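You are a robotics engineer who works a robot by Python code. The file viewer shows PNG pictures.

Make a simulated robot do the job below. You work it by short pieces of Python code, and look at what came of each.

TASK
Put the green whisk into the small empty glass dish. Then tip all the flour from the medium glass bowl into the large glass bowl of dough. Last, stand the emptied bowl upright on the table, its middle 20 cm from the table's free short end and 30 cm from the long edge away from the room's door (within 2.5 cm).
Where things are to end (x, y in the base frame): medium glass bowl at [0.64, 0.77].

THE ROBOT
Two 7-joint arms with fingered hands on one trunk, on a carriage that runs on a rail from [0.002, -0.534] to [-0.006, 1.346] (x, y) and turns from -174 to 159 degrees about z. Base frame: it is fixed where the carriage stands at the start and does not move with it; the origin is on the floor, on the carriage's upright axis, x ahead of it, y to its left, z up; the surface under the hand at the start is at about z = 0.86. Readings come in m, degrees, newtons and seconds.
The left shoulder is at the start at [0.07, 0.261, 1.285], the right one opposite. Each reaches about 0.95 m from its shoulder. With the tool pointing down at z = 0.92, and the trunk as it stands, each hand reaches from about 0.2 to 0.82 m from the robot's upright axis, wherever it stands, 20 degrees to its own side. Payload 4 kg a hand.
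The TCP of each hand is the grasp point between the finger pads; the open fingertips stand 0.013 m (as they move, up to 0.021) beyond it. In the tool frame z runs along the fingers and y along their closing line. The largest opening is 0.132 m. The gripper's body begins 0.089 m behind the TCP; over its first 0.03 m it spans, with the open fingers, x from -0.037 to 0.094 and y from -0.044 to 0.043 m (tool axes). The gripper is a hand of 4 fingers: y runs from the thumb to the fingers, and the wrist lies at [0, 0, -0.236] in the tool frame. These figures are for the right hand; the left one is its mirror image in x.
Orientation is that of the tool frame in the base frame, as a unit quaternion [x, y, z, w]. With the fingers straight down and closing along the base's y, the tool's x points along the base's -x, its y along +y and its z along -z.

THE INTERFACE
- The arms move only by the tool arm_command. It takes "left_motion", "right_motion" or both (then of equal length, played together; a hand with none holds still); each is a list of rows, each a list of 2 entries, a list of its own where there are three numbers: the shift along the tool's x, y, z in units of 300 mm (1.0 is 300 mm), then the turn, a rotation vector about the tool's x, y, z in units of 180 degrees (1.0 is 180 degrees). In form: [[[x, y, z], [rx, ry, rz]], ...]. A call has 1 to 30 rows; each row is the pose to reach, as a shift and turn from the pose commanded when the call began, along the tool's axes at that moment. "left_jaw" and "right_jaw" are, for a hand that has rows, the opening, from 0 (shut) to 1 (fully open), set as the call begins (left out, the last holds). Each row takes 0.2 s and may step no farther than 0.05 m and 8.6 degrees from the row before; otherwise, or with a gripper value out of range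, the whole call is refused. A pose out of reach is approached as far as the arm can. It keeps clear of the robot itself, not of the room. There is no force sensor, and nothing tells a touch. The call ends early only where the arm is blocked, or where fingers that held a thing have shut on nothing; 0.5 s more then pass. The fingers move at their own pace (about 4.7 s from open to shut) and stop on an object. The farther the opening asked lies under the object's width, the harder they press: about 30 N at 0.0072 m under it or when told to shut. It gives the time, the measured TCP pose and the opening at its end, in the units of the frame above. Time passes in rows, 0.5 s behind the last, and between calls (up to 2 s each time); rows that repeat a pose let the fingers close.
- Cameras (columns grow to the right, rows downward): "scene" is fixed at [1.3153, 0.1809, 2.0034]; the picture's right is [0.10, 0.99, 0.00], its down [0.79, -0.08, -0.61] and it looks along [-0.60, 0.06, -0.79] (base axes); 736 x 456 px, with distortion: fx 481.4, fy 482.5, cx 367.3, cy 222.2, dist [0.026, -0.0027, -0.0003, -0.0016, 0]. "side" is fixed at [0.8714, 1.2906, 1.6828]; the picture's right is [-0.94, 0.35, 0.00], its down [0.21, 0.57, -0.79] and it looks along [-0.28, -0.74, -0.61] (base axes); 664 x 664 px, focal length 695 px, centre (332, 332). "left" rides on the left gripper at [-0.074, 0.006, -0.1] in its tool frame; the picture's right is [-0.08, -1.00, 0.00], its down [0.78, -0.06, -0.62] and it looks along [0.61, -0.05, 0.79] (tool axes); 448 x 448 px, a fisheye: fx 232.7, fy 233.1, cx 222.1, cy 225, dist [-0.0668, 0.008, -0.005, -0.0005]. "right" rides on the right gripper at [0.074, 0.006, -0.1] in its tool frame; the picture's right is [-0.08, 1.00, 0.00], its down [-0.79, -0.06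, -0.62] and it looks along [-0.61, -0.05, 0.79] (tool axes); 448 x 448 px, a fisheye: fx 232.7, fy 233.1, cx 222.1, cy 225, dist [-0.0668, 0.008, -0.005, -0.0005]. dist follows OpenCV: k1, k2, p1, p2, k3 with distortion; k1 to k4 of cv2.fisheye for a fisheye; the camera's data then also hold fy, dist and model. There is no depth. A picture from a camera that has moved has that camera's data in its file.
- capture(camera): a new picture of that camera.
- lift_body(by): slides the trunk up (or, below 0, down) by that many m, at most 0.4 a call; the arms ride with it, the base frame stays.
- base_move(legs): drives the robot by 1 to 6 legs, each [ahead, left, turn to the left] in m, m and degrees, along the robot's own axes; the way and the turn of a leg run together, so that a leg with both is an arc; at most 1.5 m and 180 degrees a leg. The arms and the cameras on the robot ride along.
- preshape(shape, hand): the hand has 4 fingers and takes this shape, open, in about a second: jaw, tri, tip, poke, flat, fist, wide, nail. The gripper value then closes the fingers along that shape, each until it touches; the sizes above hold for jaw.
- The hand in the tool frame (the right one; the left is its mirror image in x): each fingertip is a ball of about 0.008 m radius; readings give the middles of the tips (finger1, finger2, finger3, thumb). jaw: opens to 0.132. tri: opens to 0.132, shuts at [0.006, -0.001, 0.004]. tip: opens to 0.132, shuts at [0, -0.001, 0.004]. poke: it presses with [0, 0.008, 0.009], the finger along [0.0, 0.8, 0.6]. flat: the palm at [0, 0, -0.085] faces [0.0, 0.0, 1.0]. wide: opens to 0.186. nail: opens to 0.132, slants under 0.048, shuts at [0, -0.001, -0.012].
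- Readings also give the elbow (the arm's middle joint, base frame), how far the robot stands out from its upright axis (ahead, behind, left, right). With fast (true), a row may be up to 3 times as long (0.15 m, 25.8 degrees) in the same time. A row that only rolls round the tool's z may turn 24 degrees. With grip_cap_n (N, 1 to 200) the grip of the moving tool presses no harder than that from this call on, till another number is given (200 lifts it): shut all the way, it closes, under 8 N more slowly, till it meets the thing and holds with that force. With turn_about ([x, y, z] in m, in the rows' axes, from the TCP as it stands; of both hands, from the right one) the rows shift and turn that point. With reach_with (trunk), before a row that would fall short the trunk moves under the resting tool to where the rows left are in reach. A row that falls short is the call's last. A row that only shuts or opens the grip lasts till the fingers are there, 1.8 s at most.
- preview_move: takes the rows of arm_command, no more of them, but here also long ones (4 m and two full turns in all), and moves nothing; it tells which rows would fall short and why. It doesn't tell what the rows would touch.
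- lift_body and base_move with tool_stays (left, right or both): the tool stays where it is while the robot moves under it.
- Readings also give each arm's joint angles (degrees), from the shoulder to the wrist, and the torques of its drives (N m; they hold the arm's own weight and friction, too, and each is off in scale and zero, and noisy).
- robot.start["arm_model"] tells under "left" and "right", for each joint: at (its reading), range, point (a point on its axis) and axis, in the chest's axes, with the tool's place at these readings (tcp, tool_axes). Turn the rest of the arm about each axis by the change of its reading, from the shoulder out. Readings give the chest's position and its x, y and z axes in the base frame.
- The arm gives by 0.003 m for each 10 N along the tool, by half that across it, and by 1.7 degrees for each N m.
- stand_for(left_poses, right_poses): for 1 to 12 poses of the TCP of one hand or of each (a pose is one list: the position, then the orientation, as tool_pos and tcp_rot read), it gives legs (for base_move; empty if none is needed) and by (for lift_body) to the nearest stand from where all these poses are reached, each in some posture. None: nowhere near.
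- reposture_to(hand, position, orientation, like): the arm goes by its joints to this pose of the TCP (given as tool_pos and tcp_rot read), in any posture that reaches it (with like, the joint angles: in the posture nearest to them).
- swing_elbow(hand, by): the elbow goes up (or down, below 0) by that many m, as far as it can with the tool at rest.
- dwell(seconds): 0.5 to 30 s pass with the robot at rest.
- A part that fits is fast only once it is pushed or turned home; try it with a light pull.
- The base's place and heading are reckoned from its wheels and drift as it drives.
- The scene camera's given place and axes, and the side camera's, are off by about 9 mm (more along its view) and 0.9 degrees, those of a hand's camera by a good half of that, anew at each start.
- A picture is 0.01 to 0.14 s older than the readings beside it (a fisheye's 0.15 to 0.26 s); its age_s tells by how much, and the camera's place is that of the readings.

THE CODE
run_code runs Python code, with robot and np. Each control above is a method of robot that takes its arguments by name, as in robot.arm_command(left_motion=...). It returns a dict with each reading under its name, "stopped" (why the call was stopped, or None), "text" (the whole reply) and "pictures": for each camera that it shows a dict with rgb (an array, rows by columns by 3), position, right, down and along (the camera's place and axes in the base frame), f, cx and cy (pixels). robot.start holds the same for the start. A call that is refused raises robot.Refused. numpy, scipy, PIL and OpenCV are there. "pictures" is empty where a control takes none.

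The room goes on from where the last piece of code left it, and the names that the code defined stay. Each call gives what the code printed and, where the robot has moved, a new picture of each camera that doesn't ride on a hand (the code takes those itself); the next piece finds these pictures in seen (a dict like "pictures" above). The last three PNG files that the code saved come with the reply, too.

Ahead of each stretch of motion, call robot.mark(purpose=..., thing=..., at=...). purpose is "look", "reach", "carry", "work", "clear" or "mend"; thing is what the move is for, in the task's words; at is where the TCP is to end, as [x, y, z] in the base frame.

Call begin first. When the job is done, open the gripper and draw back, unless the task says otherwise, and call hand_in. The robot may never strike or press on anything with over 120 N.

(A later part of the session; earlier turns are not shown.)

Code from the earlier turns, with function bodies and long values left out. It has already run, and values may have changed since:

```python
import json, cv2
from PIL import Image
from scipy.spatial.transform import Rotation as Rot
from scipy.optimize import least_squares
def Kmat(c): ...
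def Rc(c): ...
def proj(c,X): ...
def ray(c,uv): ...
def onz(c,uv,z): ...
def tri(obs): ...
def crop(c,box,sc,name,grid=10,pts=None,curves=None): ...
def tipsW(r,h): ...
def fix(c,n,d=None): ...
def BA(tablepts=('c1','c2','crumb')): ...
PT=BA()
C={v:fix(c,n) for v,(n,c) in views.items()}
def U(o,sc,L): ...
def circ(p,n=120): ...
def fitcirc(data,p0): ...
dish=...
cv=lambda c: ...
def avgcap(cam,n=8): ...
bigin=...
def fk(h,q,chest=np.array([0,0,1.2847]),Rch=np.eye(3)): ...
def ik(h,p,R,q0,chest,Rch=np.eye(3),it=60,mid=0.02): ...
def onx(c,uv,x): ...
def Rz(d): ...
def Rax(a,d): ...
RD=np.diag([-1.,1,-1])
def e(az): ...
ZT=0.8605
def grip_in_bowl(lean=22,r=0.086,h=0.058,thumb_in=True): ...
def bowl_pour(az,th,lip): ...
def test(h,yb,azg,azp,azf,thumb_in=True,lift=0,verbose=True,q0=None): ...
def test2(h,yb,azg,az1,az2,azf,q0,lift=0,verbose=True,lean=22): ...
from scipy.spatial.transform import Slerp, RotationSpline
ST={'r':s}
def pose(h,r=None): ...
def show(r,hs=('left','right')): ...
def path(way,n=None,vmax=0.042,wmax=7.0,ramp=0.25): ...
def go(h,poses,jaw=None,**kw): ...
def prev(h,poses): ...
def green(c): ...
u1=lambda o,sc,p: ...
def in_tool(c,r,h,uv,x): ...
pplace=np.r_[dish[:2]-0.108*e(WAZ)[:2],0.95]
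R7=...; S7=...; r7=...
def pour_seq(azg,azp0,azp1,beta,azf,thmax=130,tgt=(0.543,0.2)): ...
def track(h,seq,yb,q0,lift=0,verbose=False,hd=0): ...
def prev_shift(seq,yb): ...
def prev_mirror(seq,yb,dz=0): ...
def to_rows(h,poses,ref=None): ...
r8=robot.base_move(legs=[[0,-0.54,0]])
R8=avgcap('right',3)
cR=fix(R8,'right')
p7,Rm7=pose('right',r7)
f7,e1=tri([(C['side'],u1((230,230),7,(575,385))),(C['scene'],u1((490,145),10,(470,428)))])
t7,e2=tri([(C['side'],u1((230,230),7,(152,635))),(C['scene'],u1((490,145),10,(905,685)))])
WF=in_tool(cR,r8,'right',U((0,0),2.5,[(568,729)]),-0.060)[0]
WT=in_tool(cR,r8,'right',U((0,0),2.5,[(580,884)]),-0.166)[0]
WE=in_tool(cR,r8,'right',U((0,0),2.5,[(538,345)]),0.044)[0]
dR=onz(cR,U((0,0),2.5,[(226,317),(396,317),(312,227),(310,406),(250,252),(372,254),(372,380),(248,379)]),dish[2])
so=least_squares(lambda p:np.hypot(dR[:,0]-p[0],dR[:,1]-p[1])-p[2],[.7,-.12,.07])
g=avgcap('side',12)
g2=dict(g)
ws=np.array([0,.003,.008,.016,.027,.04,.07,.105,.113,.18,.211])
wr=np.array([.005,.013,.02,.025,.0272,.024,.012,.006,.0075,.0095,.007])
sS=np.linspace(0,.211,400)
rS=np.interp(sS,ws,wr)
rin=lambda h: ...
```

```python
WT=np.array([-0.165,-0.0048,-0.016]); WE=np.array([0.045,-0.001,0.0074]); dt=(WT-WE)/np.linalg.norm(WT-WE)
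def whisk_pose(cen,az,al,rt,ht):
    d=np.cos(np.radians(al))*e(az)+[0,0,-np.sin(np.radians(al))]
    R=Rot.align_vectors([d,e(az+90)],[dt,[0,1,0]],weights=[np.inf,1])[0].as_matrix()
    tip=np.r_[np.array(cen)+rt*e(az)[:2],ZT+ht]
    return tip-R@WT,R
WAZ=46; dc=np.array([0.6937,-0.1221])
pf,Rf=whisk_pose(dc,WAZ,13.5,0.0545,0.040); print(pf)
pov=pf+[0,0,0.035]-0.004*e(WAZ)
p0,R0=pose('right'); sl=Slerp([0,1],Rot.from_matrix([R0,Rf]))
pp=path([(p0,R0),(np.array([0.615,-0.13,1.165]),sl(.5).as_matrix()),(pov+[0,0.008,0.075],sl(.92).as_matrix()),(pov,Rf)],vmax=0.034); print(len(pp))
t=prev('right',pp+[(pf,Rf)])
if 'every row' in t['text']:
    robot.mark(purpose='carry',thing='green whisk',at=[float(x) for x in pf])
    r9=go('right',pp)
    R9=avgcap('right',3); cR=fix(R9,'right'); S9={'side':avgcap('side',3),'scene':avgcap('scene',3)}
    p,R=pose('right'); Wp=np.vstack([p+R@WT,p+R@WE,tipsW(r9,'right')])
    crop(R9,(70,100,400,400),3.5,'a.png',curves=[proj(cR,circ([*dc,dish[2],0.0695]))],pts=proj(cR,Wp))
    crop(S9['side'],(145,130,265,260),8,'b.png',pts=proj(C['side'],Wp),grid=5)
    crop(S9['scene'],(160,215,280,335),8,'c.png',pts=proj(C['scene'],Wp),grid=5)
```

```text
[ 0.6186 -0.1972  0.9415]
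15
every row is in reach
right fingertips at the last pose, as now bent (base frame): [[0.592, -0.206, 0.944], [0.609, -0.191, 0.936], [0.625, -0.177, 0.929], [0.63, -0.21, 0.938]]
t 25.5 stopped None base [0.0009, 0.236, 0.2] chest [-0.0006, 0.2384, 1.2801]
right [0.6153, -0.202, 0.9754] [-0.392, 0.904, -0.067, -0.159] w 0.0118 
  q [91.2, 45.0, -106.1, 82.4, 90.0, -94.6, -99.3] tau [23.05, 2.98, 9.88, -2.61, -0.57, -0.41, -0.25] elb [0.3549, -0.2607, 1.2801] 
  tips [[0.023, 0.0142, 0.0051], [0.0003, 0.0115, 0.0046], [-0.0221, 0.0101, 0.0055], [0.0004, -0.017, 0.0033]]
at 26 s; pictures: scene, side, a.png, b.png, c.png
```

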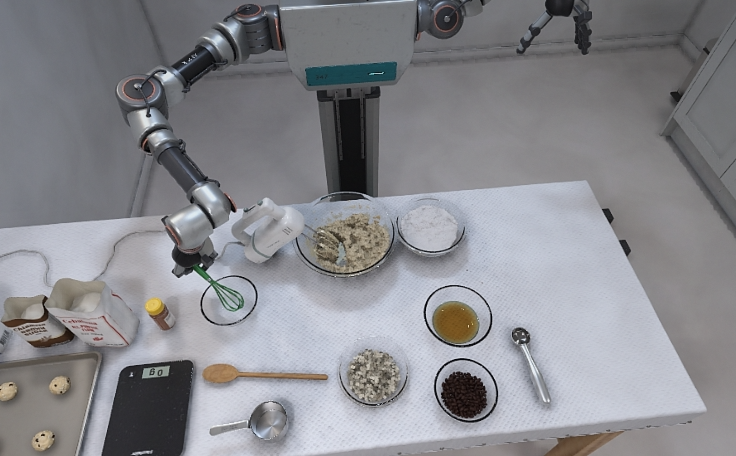

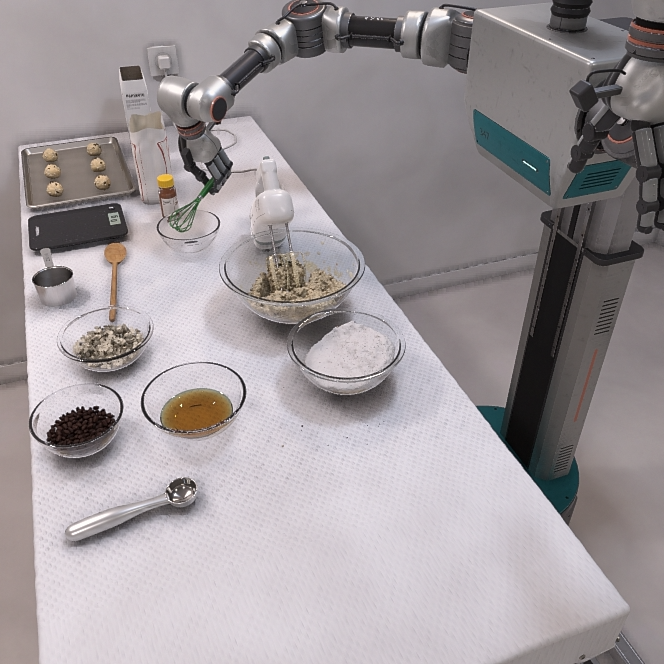

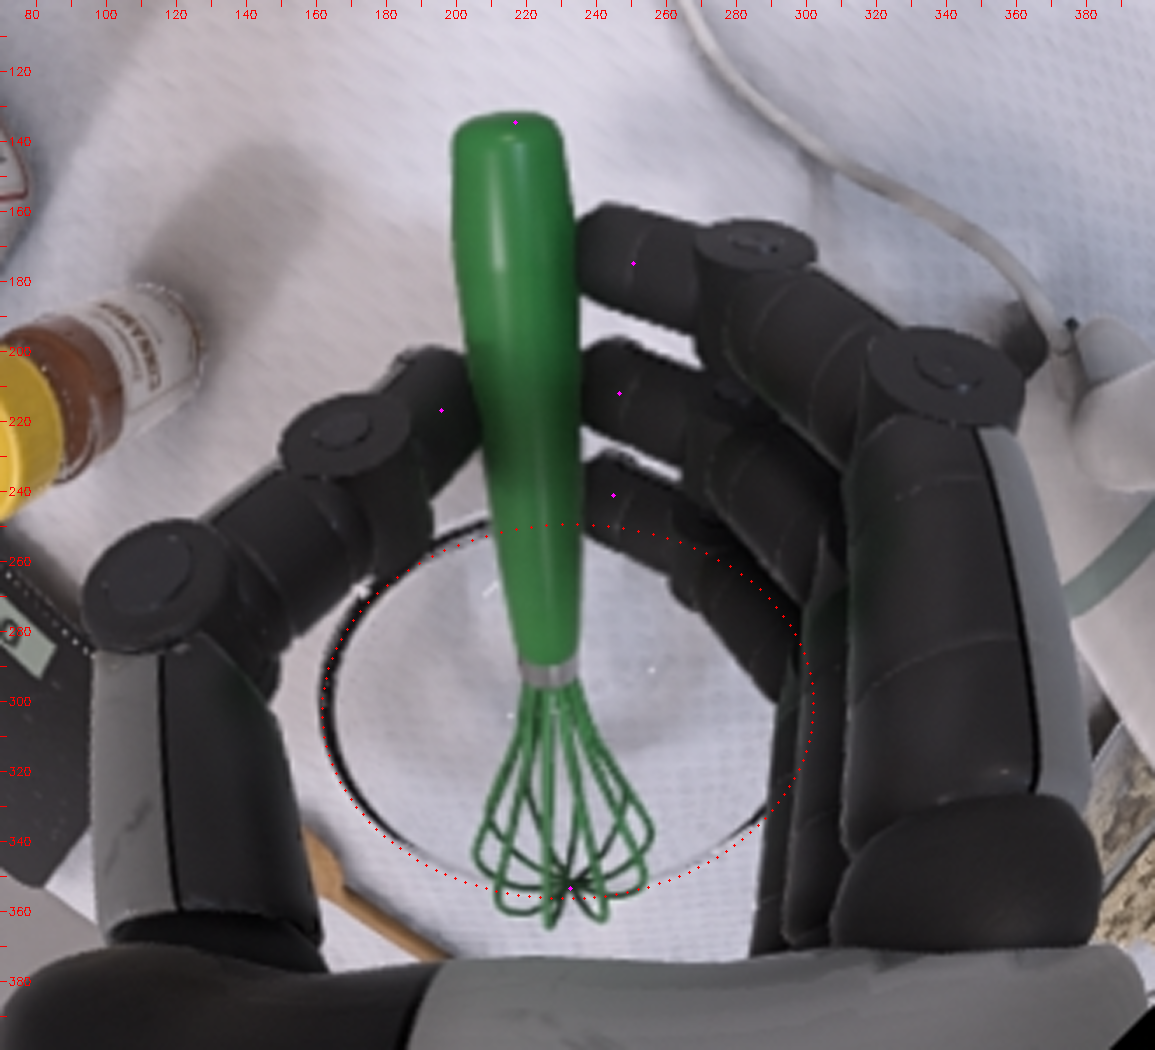

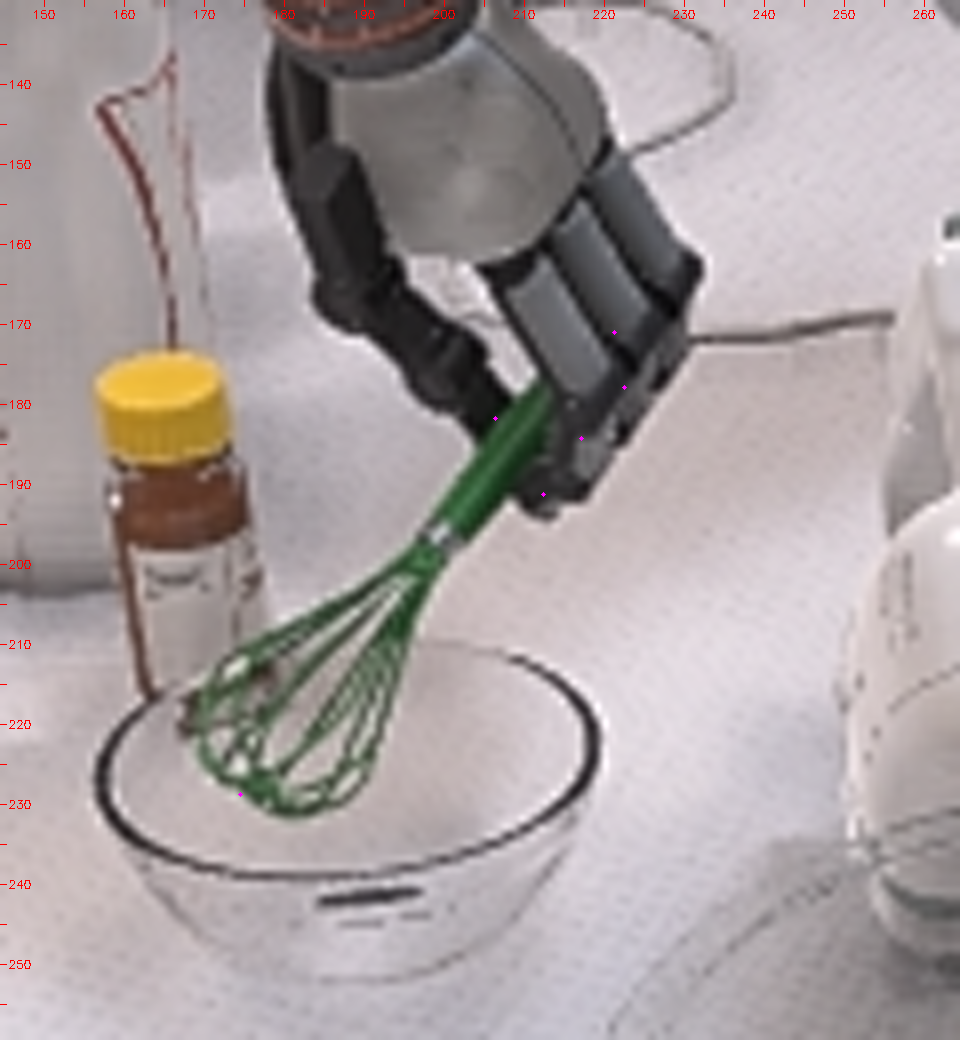

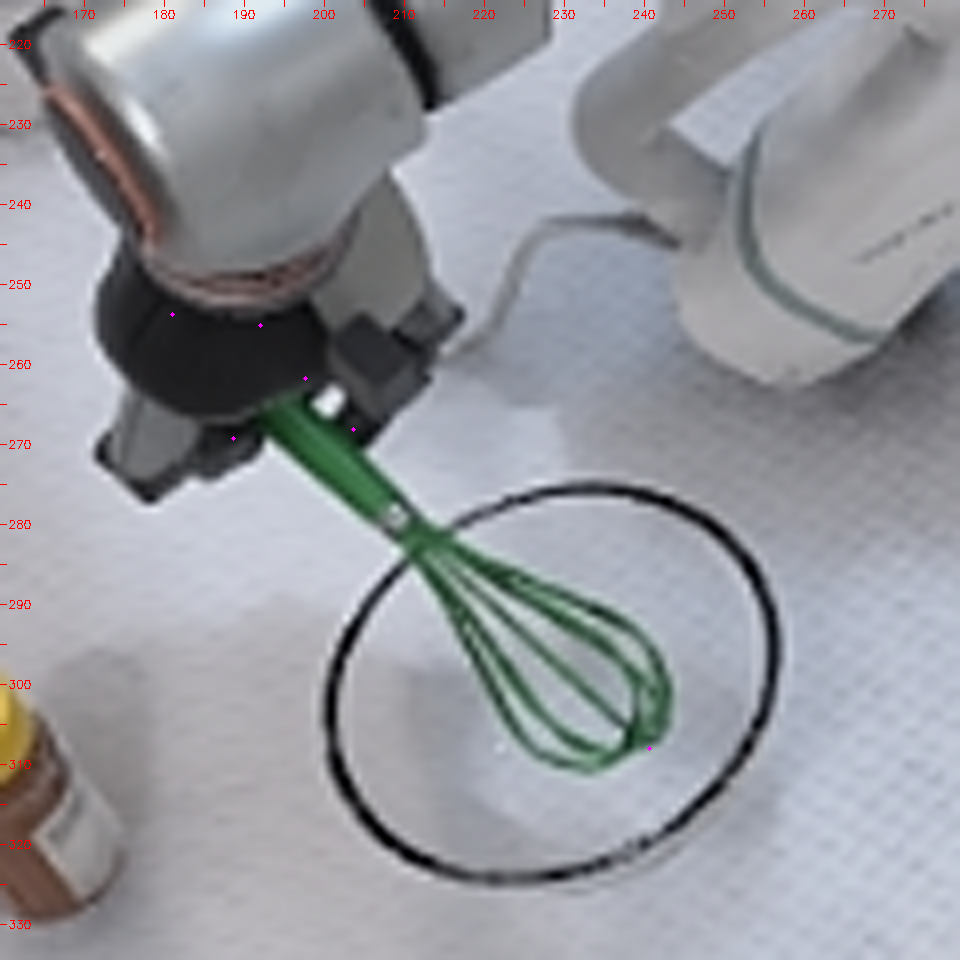

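```python
f9,e1=tri([(C['side'],u1((145,130),8,(443,538))),(C['scene'],u1((160,215),8,(395,514)))])
t9,e2=tri([(C['side'],u1((145,130),8,(250,790))),(C['scene'],u1((160,215),8,(642,738)))])
p,R=pose('right'); print(f9,e1,t9,e2); print('model ferr',p+R@(WE+0.102*dt),'tip',p+R@WT)
r10=go('right',path([(p,R),(pf,Rf)],n=6))
R10=avgcap('right',3); cR=fix(R10,'right'); S10={'side':avgcap('side',3),'scene':avgcap('scene',3)}
p,R=pose('right'); Wp=np.vstack([p+R@WT,p+R@WE,tipsW(r10,'right')]); cv=circ([dish[0],dish[1],dish[2],0.0695])
crop(R10,(70,100,400,400),3.5,'a.png',curves=[proj(cR,cv)],pts=proj(cR,Wp))
crop(S10['side'],(145,150,255,260),9,'b.png',pts=proj(C['side'],Wp),grid=5,curves=[proj(C['side'],cv)])
crop(S10['scene'],(165,235,275,335),9,'c.png',pts=proj(C['scene'],Wp),grid=5,curves=[proj(C['scene'],cv)])
```

```text
[ 0.6534 -0.1651  0.9619] [array([-0.,  0.]), array([0., 0.])] [ 0.7252 -0.0903  0.934 ] [array([ 0.2, -0.1]), array([0.1, 0.2])]
model ferr [ 0.6545 -0.1643  0.9599] tip [ 0.7285 -0.088   0.9344]
t 27.7 stopped None base [0.0009, 0.236, 0.2] chest [-0.0005, 0.2382, 1.2801]
right [0.6204, -0.1972, 0.9417] [-0.392, 0.904, -0.067, -0.159] w 0.0118 
  q [87.8, 43.0, -106.1, 79.5, 88.5, -91.9, -99.6] tau [22.45, 2.26, 9.64, -2.73, -0.5, -0.49, -0.26] elb [0.3652, -0.254, 1.2575] 
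  tips [[0.023, 0.0142, 0.0051], [0.0003, 0.0115, 0.0046], [-0.0221, 0.0101, 0.0055], [0.0004, -0.017, 0.0033]]
at 28 s; pictures: scene, side, a.png, b.png, c.png
```

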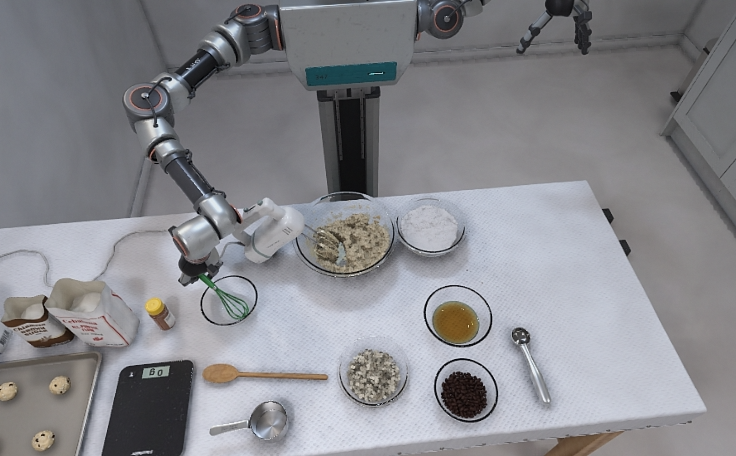

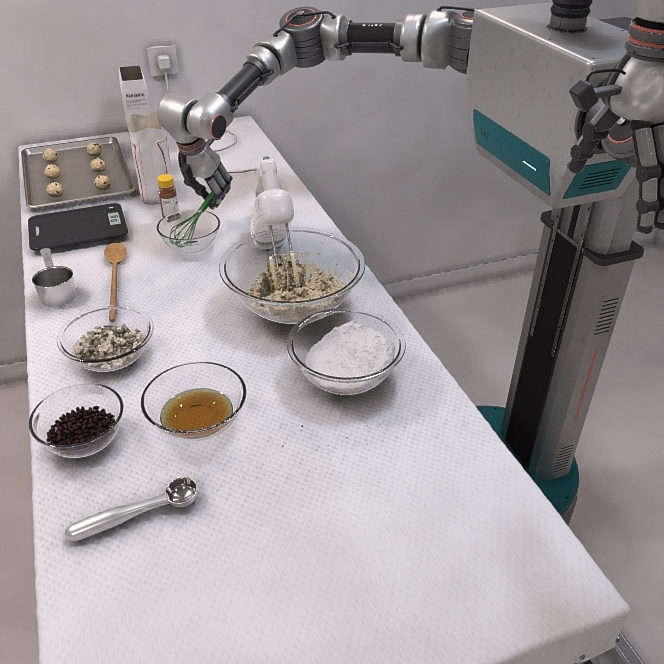

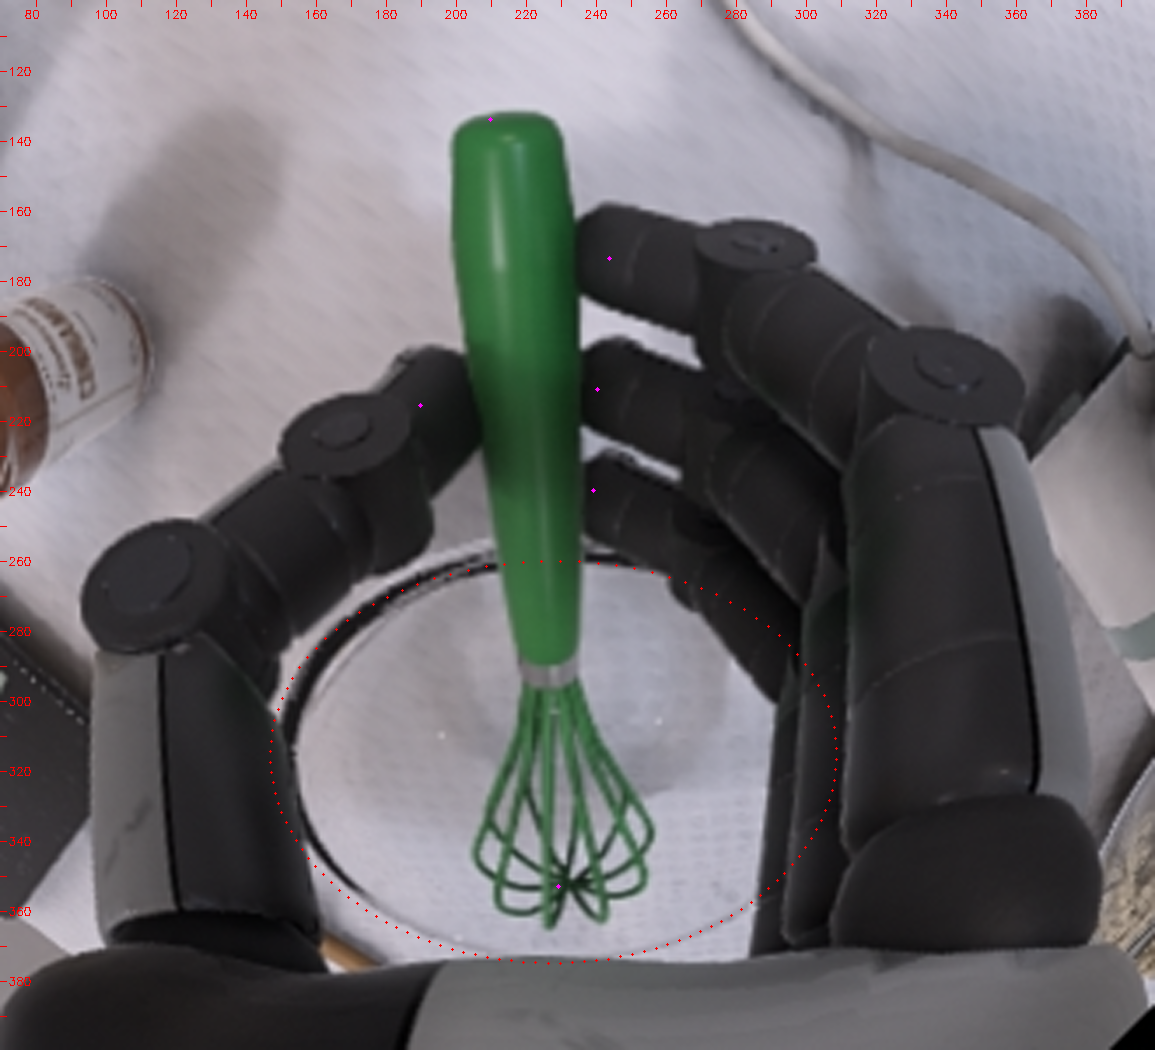

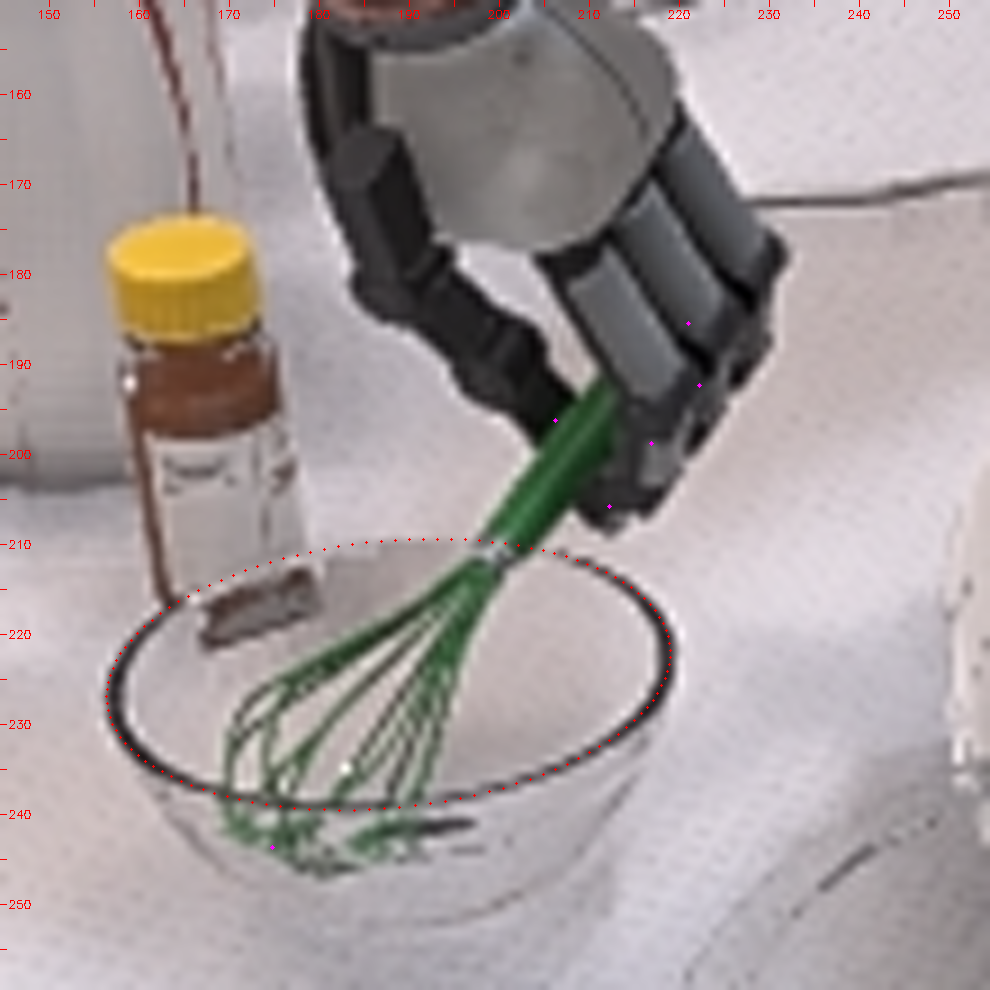

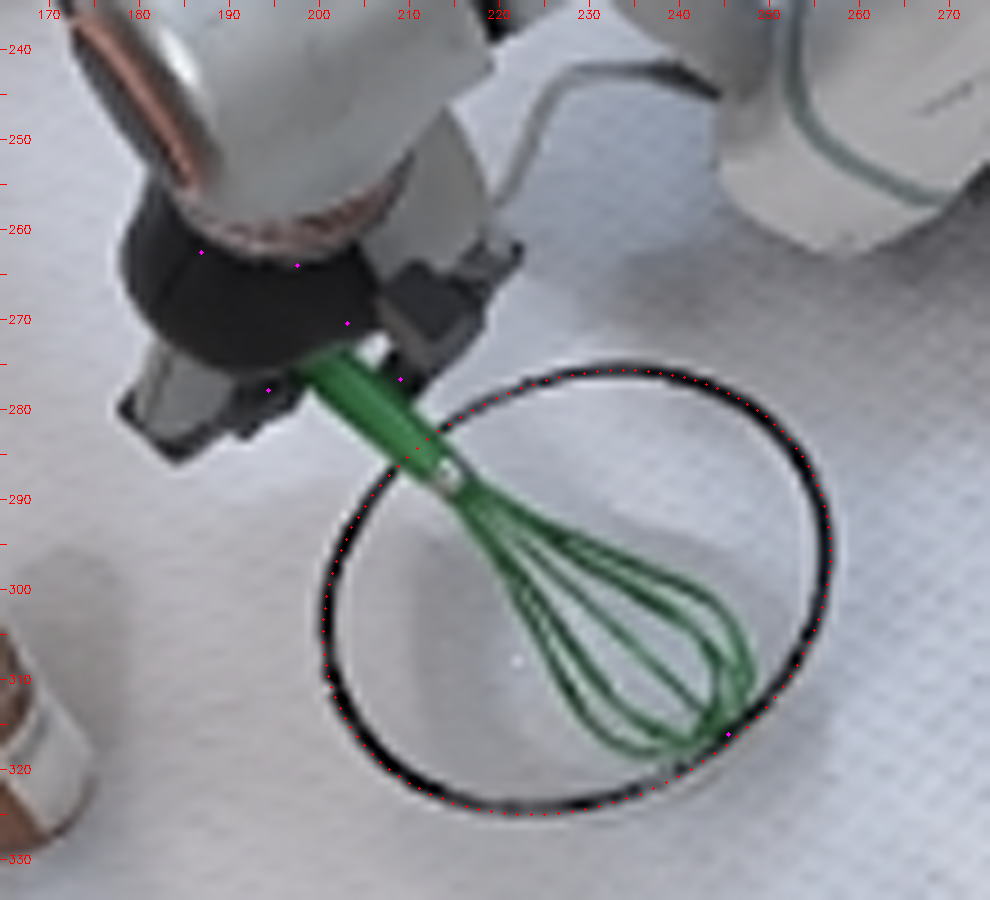

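```python
p,R=pose('right')
r=go('right',path([(p,R),(p+0.004*e(WAZ)+[0,0,-0.002],R)],n=2))
Ra=avgcap('right',2); crop(Ra,(120,110,330,390),3,'c.png')
robot.mark(purpose='clear',thing='green whisk',at=[float(x) for x in p+[-0.01,-0.01,0.1]])
r11=robot.arm_command(right_motion=[[[0,0,0],[0,0,0]]],right_jaw=0.028/0.132); ST['r']=r11; show(r11,('right',))
R11=avgcap('right',1)
crop(R11,(70,100,400,400),3,'a.png')
S11={'side':avgcap('side',1),'scene':avgcap('scene',1)}
Image.fromarray(np.hstack([cv2.resize(S11['side']['rgb'][150:260,145:255],None,fx=6,fy=6,interpolation=cv2.INTER_CUBIC),cv2.resize(S11['scene']['rgb'][225:335,165:275],None,fx=6,fy=6,interpolation=cv2.INTER_CUBIC)])).save('b.png')
```

```text
t 28.5 stopped None base [0.0009, 0.236, 0.2] chest [-0.0007, 0.2381, 1.2801]
right [0.622, -0.194, 0.9401] [-0.392, 0.904, -0.067, -0.159] w 0.0118 
  q [87.6, 42.5, -106.1, 78.9, 88.5, -91.9, -99.6] tau [22.79, 1.81, 9.94, -2.91, -0.41, -0.24, -0.27] elb [0.3685, -0.2493, 1.26] 
  tips [[0.023, 0.0142, 0.0051], [0.0003, 0.0115, 0.0046], [-0.0221, 0.0101, 0.0055], [0.0004, -0.017, 0.0033]]
t 29.9 stopped None base [0.0009, 0.236, 0.2] chest [-0.0005, 0.2383, 1.2801]
right [0.6224, -0.1937, 0.9402] [-0.392, 0.904, -0.067, -0.159] w 0.0269 
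  q [87.6, 42.5, -106.0, 78.9, 88.5, -91.9, -99.6] tau [22.82, 2.98, 9.12, -3.13, -0.49, -0.52, -0.28] elb [0.3682, -0.2513, 1.2574] 
  tips [[0.0231, 0.0214, 0.0049], [0.0006, 0.0217, 0.0063], [-0.0227, 0.0212, 0.0054], [-0.0002, -0.0249, 0.0033]]
at 30 s; pictures: scene, side, c.png, a.png, b.png
```

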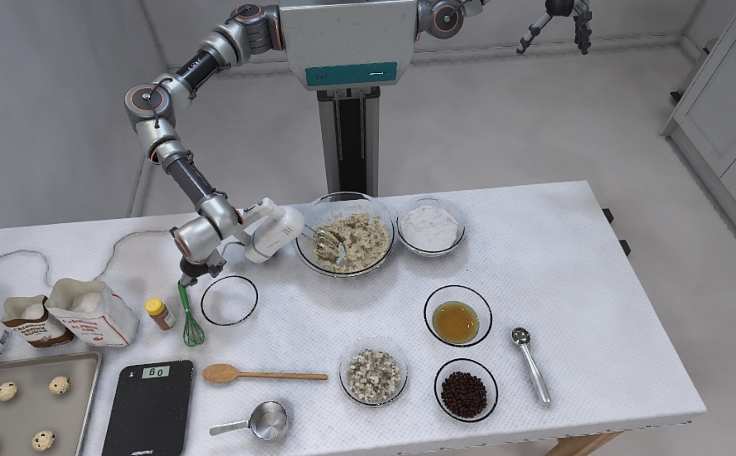

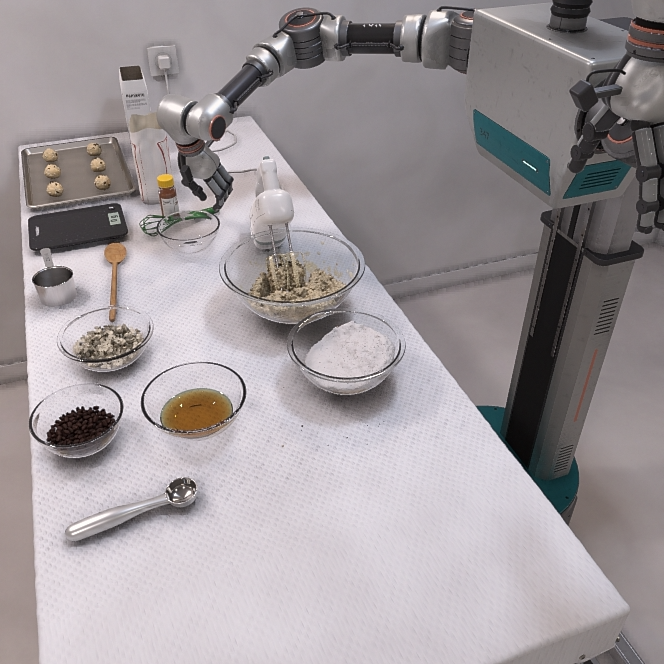

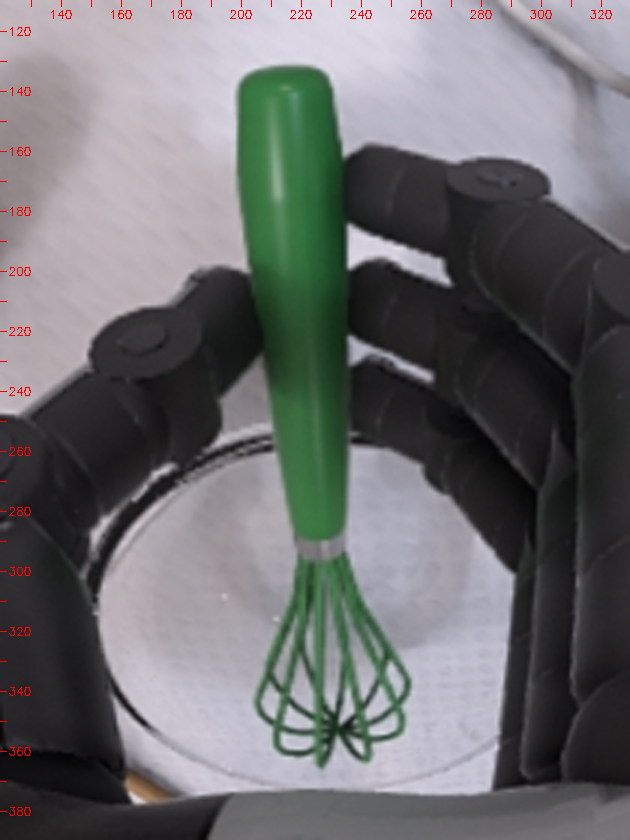

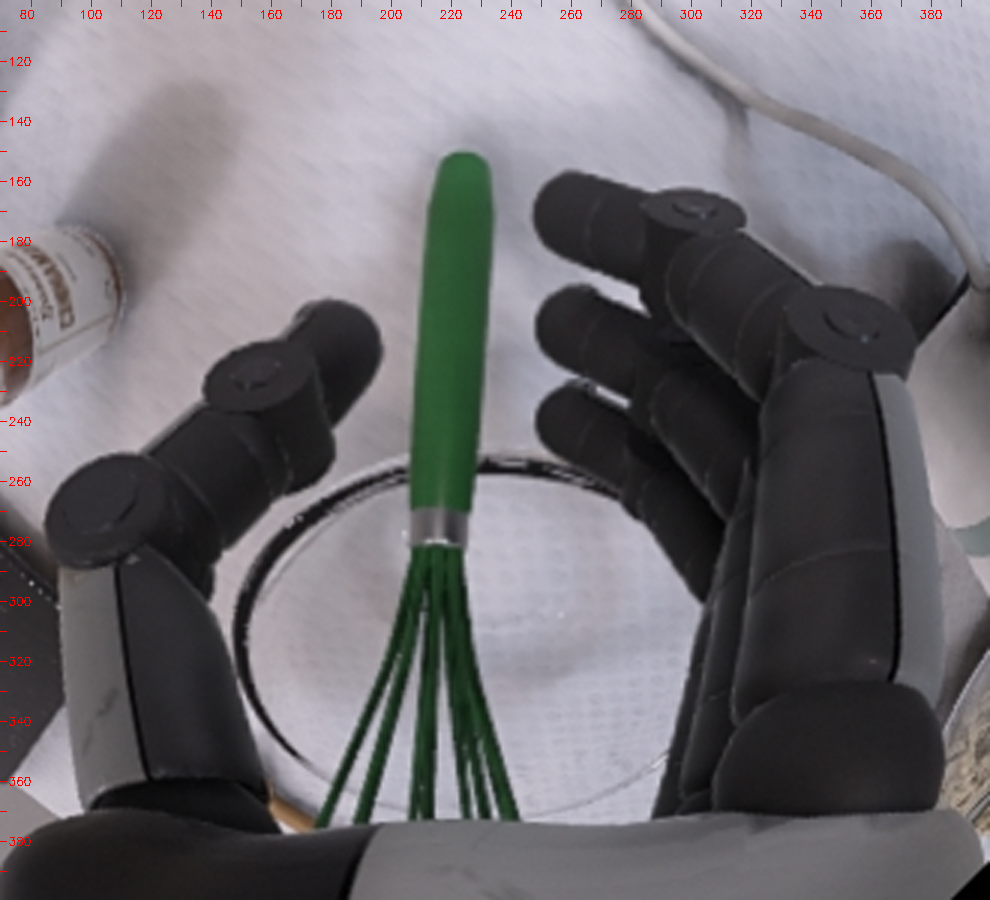

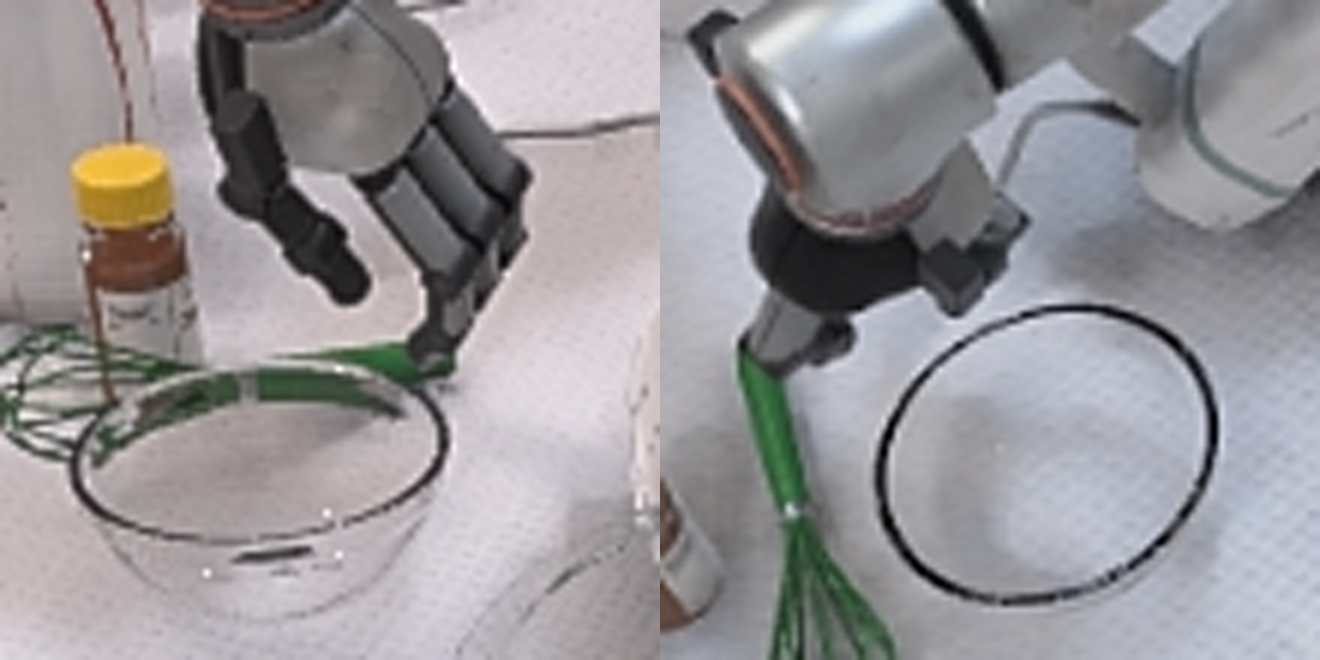

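```python
for i in range(4): print(green(robot.capture(camera='scene')['pictures']['scene']))
R12=avgcap('right',3); cR=fix(R12,'right'); S12={'side':avgcap('side',4),'scene':avgcap('scene',4)}
cv=circ([dish[0],dish[1],dish[2],0.0695])
crop(R12,(0,80,330,400),3.4,'a.png',curves=[proj(cR,cv)],pts=proj(cR,[PT['cap']]))
crop(S12['side'],(125,160,245,260),9,'b.png',grid=5,curves=[proj(C['side'],cv)],pts=proj(C['side'],[PT['cap']]))
crop(S12['scene'],(130,250,270,390),8,'c.png',grid=5,curves=[proj(C['scene'],cv)],pts=proj(C['scene'],[PT['cap']]))
```

```text
(259, np.float64(175.92), np.float64(309.03))
(266, np.float64(175.82), np.float64(309.39))
(266, np.float64(175.82), np.float64(309.74))
(261, np.float64(175.8), np.float64(309.05))
at 31 s; pictures: a.png, b.png, c.png
```

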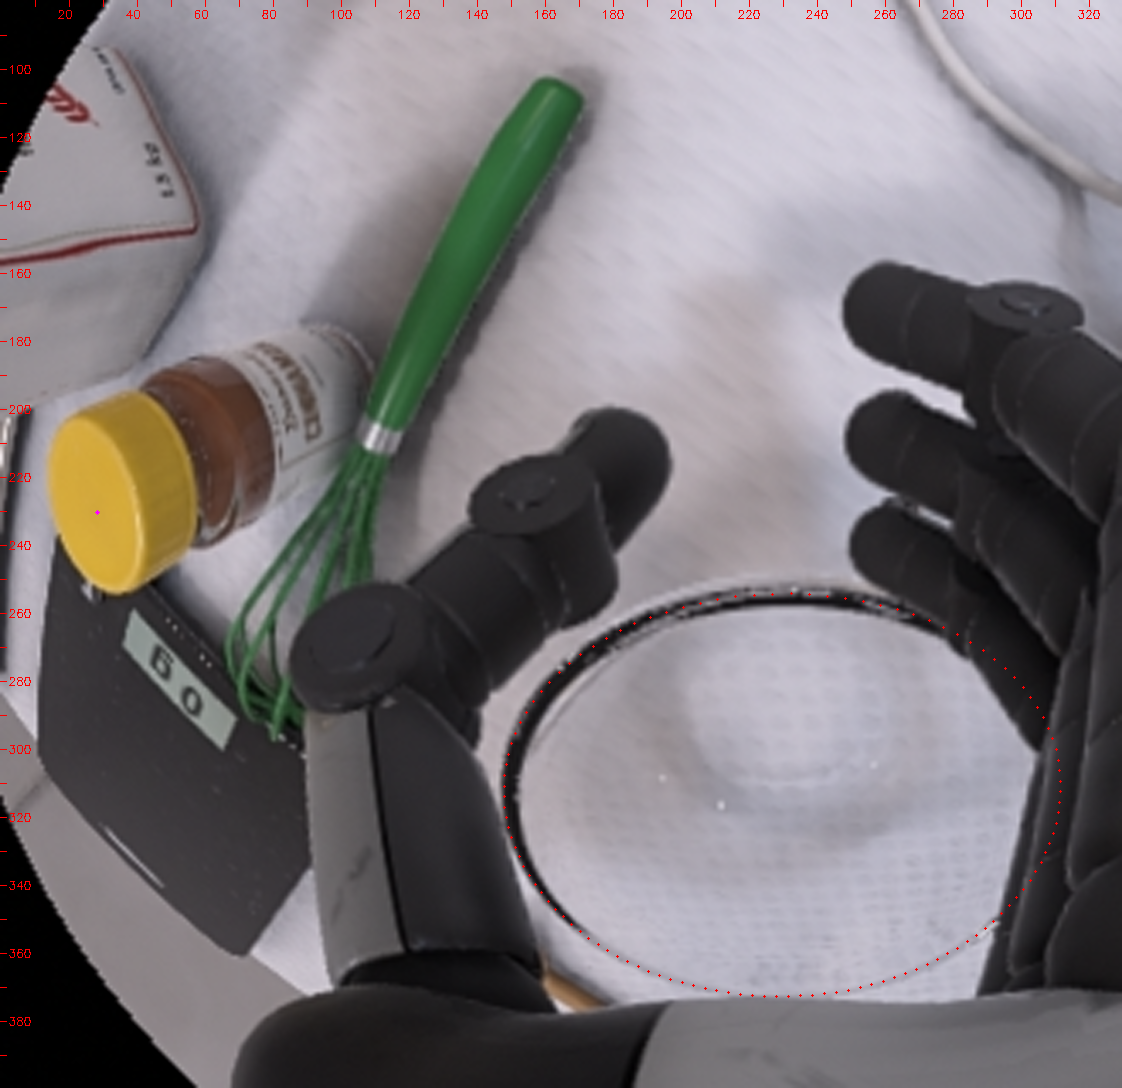

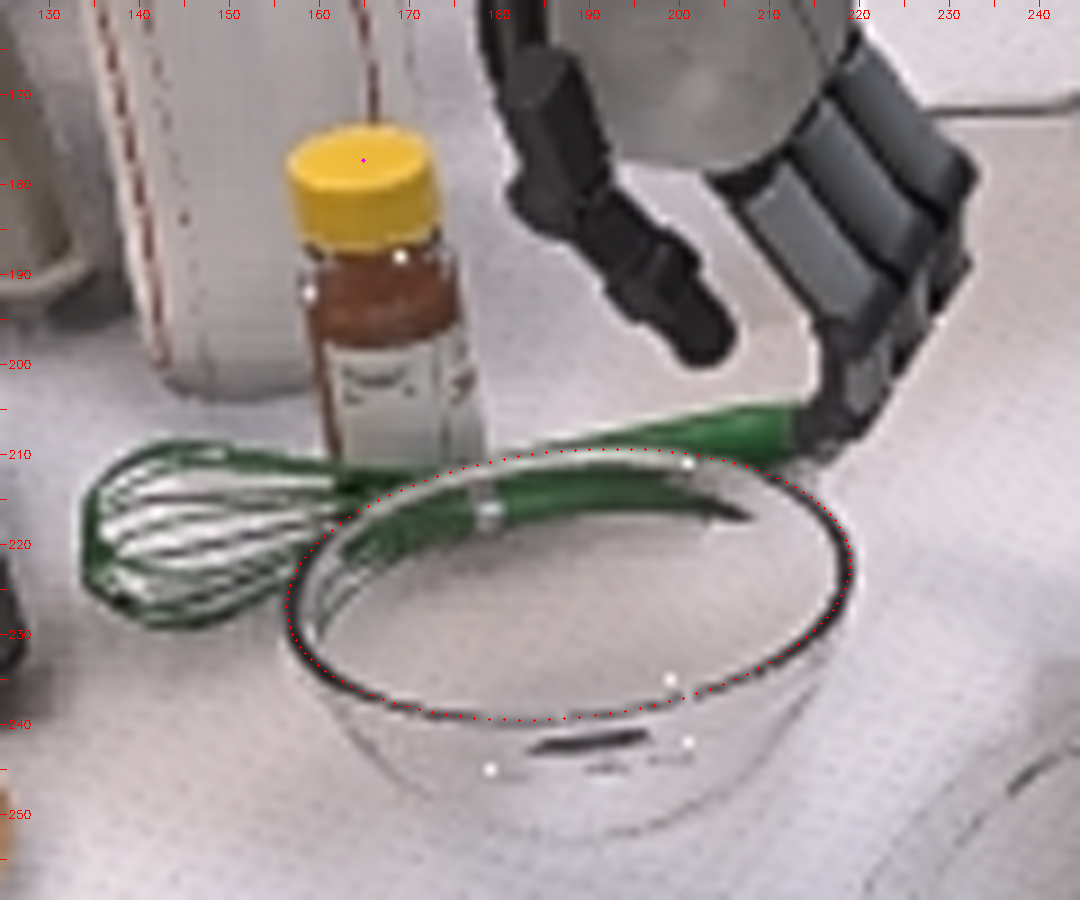

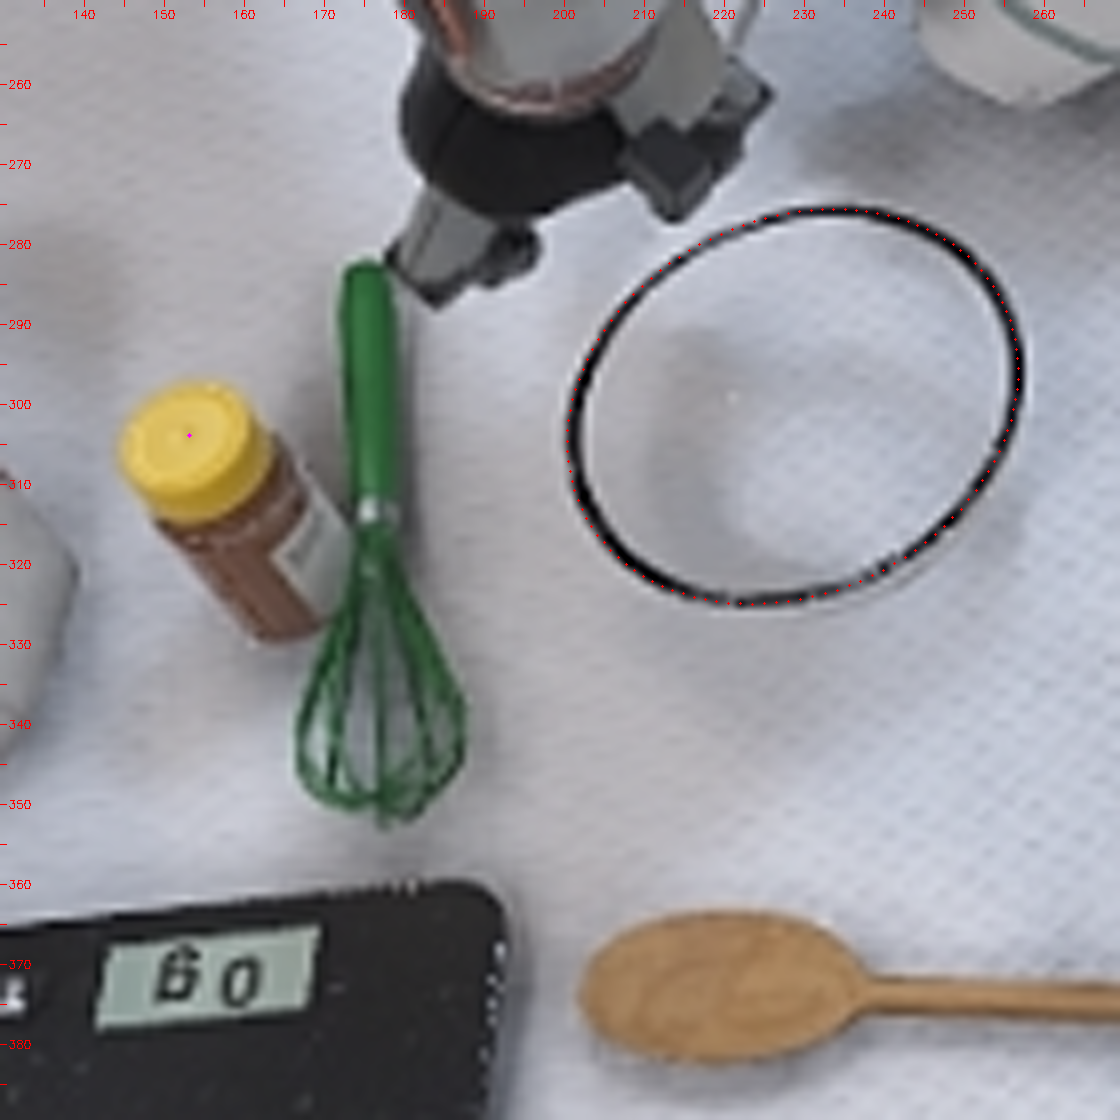

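```python
hend=onz(cR,u1((0,80),3.4,(564,88)),0.869)[0]; ferr=onz(cR,u1((0,80),3.4,(379,437)),0.878)[0]
print(hend,ferr)
print('scene',onz(C['scene'],u1((130,250),8,(365,266)),.869),onz(C['scene'],u1((130,250),8,(372,510)),.878),onz(C['scene'],u1((130,250),8,(385,815)),.888))
print(tri([(cR,u1((0,80),3.4,(379,437))),(C['scene'],u1((130,250),8,(372,510)))]))
waz=np.degrees(np.arctan2(*(ferr-hend)[[1,0]])); print(waz)
def hand_spheres(w):
    I=lambda a:np.array([np.interp(w,[0.0,0.012,0.05,0.132],[k[i] for k in a]) for i in (0,1)])
    ft=np.array([w/2+.008,.005]); fd=I([(.024,-.0125),(.029,-.0126),(.047,-.0138),(.066,-.0216)]); fp=I([(.040,-.041),(.043,-.042),(.055,-.046),(.057,-.051)]); fm=np.array([.033,-.092])
    tt=np.array([-w/2-.010,.0035]); td=I([(-.019,-.017),(-.025,-.0174),(-.0395,-.0194),(-.067,-.0215)]); tp=I([(-.042,-.042),(-.0456,-.0433),(-.0535,-.0487),(-.0544,-.0504)]); tm=np.array([-.028,-.092])
    out=[]
    for xs,ch,rs in (((-.023,0,.023),(ft,fd,fp,fm),(.008,.009,.0105,.011)),((0,),(tt,td,tp,tm),(.0095,.011,.012,.013))):
        for x in xs:
            for k in range(3):
                for t in np.linspace(0,1,5): out.append([x,*(ch[k]*(1-t)+ch[k+1]*t),rs[k]*(1-t)+rs[k+1]*t])
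    for x in (-.015,.015):
        for y in (-.02,.02):
            for z in (-.108,-.125): out.append([x,y,z,.026])
    out+=[[.078,.006,-.106,.02],[.05,.006,-.12,.012],[-.048,0,-.11,.018],[0,0,-.16,.034],[0,0,-.195,.045],[0,0,-.236,.062]]
    return np.array(out)
def clear(p,R,w,obs):
    H=hand_spheres(w); X=p+H[:,:3]@R.T
    return {n:round(float((np.linalg.norm(X[:,None]-o[None],axis=2).min(1)-H[:,3]).min()),4) for n,o in obs.items()}|{'table':round(float((X[:,2]-H[:,3]).min()-ZT),4)}
def lathe(c,prof,n=48): return np.vstack([circ([c[0],c[1],ZT+h,r_],n) for h,r_ in prof])
def box(a,b,st=0.012): 
    g=np.stack(np.meshgrid(*[np.linspace(a[i],b[i],max(2,int((b[i]-a[i])/st)+1)) for i in range(3)]),-1).reshape(-1,3); return g
mix_outline=np.array([[-0.112,0.992],[-0.07,1.07],[-0.002,1.112],[0.049,1.072],[0.082,1.01],[0.065,0.96],[-0.04,0.86],[-0.1,0.892],[-0.112,0.992]])
mo=np.vstack([np.linspace(mix_outline[i],mix_outline[i+1],10) for i in range(8)])
mixer=np.vstack([np.c_[0.533+0.1*mo[:,0]+dx,mo] for dx in (-.04,-.02,0,.02,.04)])
OB={'dish':lathe(dish,[(0.012,.043),(.025,.054),(.04,.062),(.061,.071)]),'jar':lathe(PT['cap'],[(h,.024) for h in np.arange(0,.11,.013)],24),'bag':box([.66,-.39,ZT],[.79,-.365,1.06]),'mixer':mixer}
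print('bag corner',onz(cR,U((0,80),3.4,[(205,232),(118,50),(150,350)]),0.865), onz(C['scene'],U((130,250),8,[(78,575)]),0.87))
pg=np.r_[hend[:2]+0.038*e(waz)[:2],0.8742]; Rg=Rz(waz)@RD
p0,R0=pose('right'); sl=Slerp([0,1],Rot.from_matrix([R0,Rg]))
pp=path([(p0,R0),(np.r_[pg[:2]+[-0.004,0.012],0.935],sl(.8).as_matrix()),(pg+[0,0,0.034],Rg)],vmax=0.025,wmax=6)
for p,R in pp+[(pg,Rg)]: print(p,clear(p,R,0.038,OB))
t=prev('right',pp+[(pg,Rg)])
```

```text
[ 0.5996 -0.2843  0.869 ] [ 0.7008 -0.264   0.878 ]
scene [[ 0.5973 -0.2846  0.869 ]] [[ 0.695  -0.2655  0.878 ]] [[ 0.8042 -0.2428  0.888 ]]
(array([ 0.6979, -0.2631,  0.8832]), [array([-0.3, -0.1]), array([0.2, 0. ])])
11.320458617054985
bag corner [[ 0.7013 -0.3628  0.865 ]
 [ 0.6797 -0.4646  0.865 ]
 [ 0.75   -0.3635  0.865 ]] [[ 0.7039 -0.358   0.87  ]]
[ 0.6225 -0.1955  0.9402] {'dish': 0.0098, 'jar': 0.0485, 'bag': 0.1335, 'mixer': 0.041, 'table': 0.0593}
[ 0.6233 -0.2049  0.9401] {'dish': 0.012, 'jar': 0.0403, 'bag': 0.121, 'mixer': 0.0488, 'table': 0.0596}
[ 0.6247 -0.2183  0.9399] {'dish': 0.016, 'jar': 0.0306, 'bag': 0.1032, 'mixer': 0.0608, 'table': 0.06}
[ 0.6263 -0.2309  0.9393] {'dish': 0.0204, 'jar': 0.0253, 'bag': 0.0863, 'mixer': 0.0727, 'table': 0.0603}
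[ 0.6282 -0.2425  0.9384] {'dish': 0.0252, 'jar': 0.0237, 'bag': 0.0708, 'mixer': 0.0842, 'table': 0.0603}
[ 0.6302 -0.2531  0.9371] {'dish': 0.0305, 'jar': 0.0251, 'bag': 0.0569, 'mixer': 0.0951, 'table': 0.0601}
[ 0.6324 -0.2629  0.9354] {'dish': 0.0351, 'jar': 0.029, 'bag': 0.0445, 'mixer': 0.1038, 'table': 0.0596}
[ 0.6348 -0.2715  0.9245] {'dish': 0.0363, 'jar': 0.0339, 'bag': 0.0343, 'mixer': 0.1127, 'table': 0.05}
[ 0.6365 -0.276   0.9108] {'dish': 0.0357, 'jar': 0.0363, 'bag': 0.0293, 'mixer': 0.1184, 'table': 0.0371}
[ 0.6368 -0.2769  0.9082] {'dish': 0.0356, 'jar': 0.0351, 'bag': 0.0286, 'mixer': 0.1195, 'table': 0.0347}
[ 0.6368 -0.2769  0.8742] {'dish': 0.0282, 'jar': 0.005, 'bag': 0.0284, 'mixer': 0.1232, 'table': 0.0007}
every row is in reach
right fingertips at the last pose, as now bent (base frame): [[0.61, -0.259, 0.869], [0.632, -0.255, 0.868], [0.655, -0.25, 0.869], [0.641, -0.3, 0.87]]
at 31 s; pictures: scene, side
```

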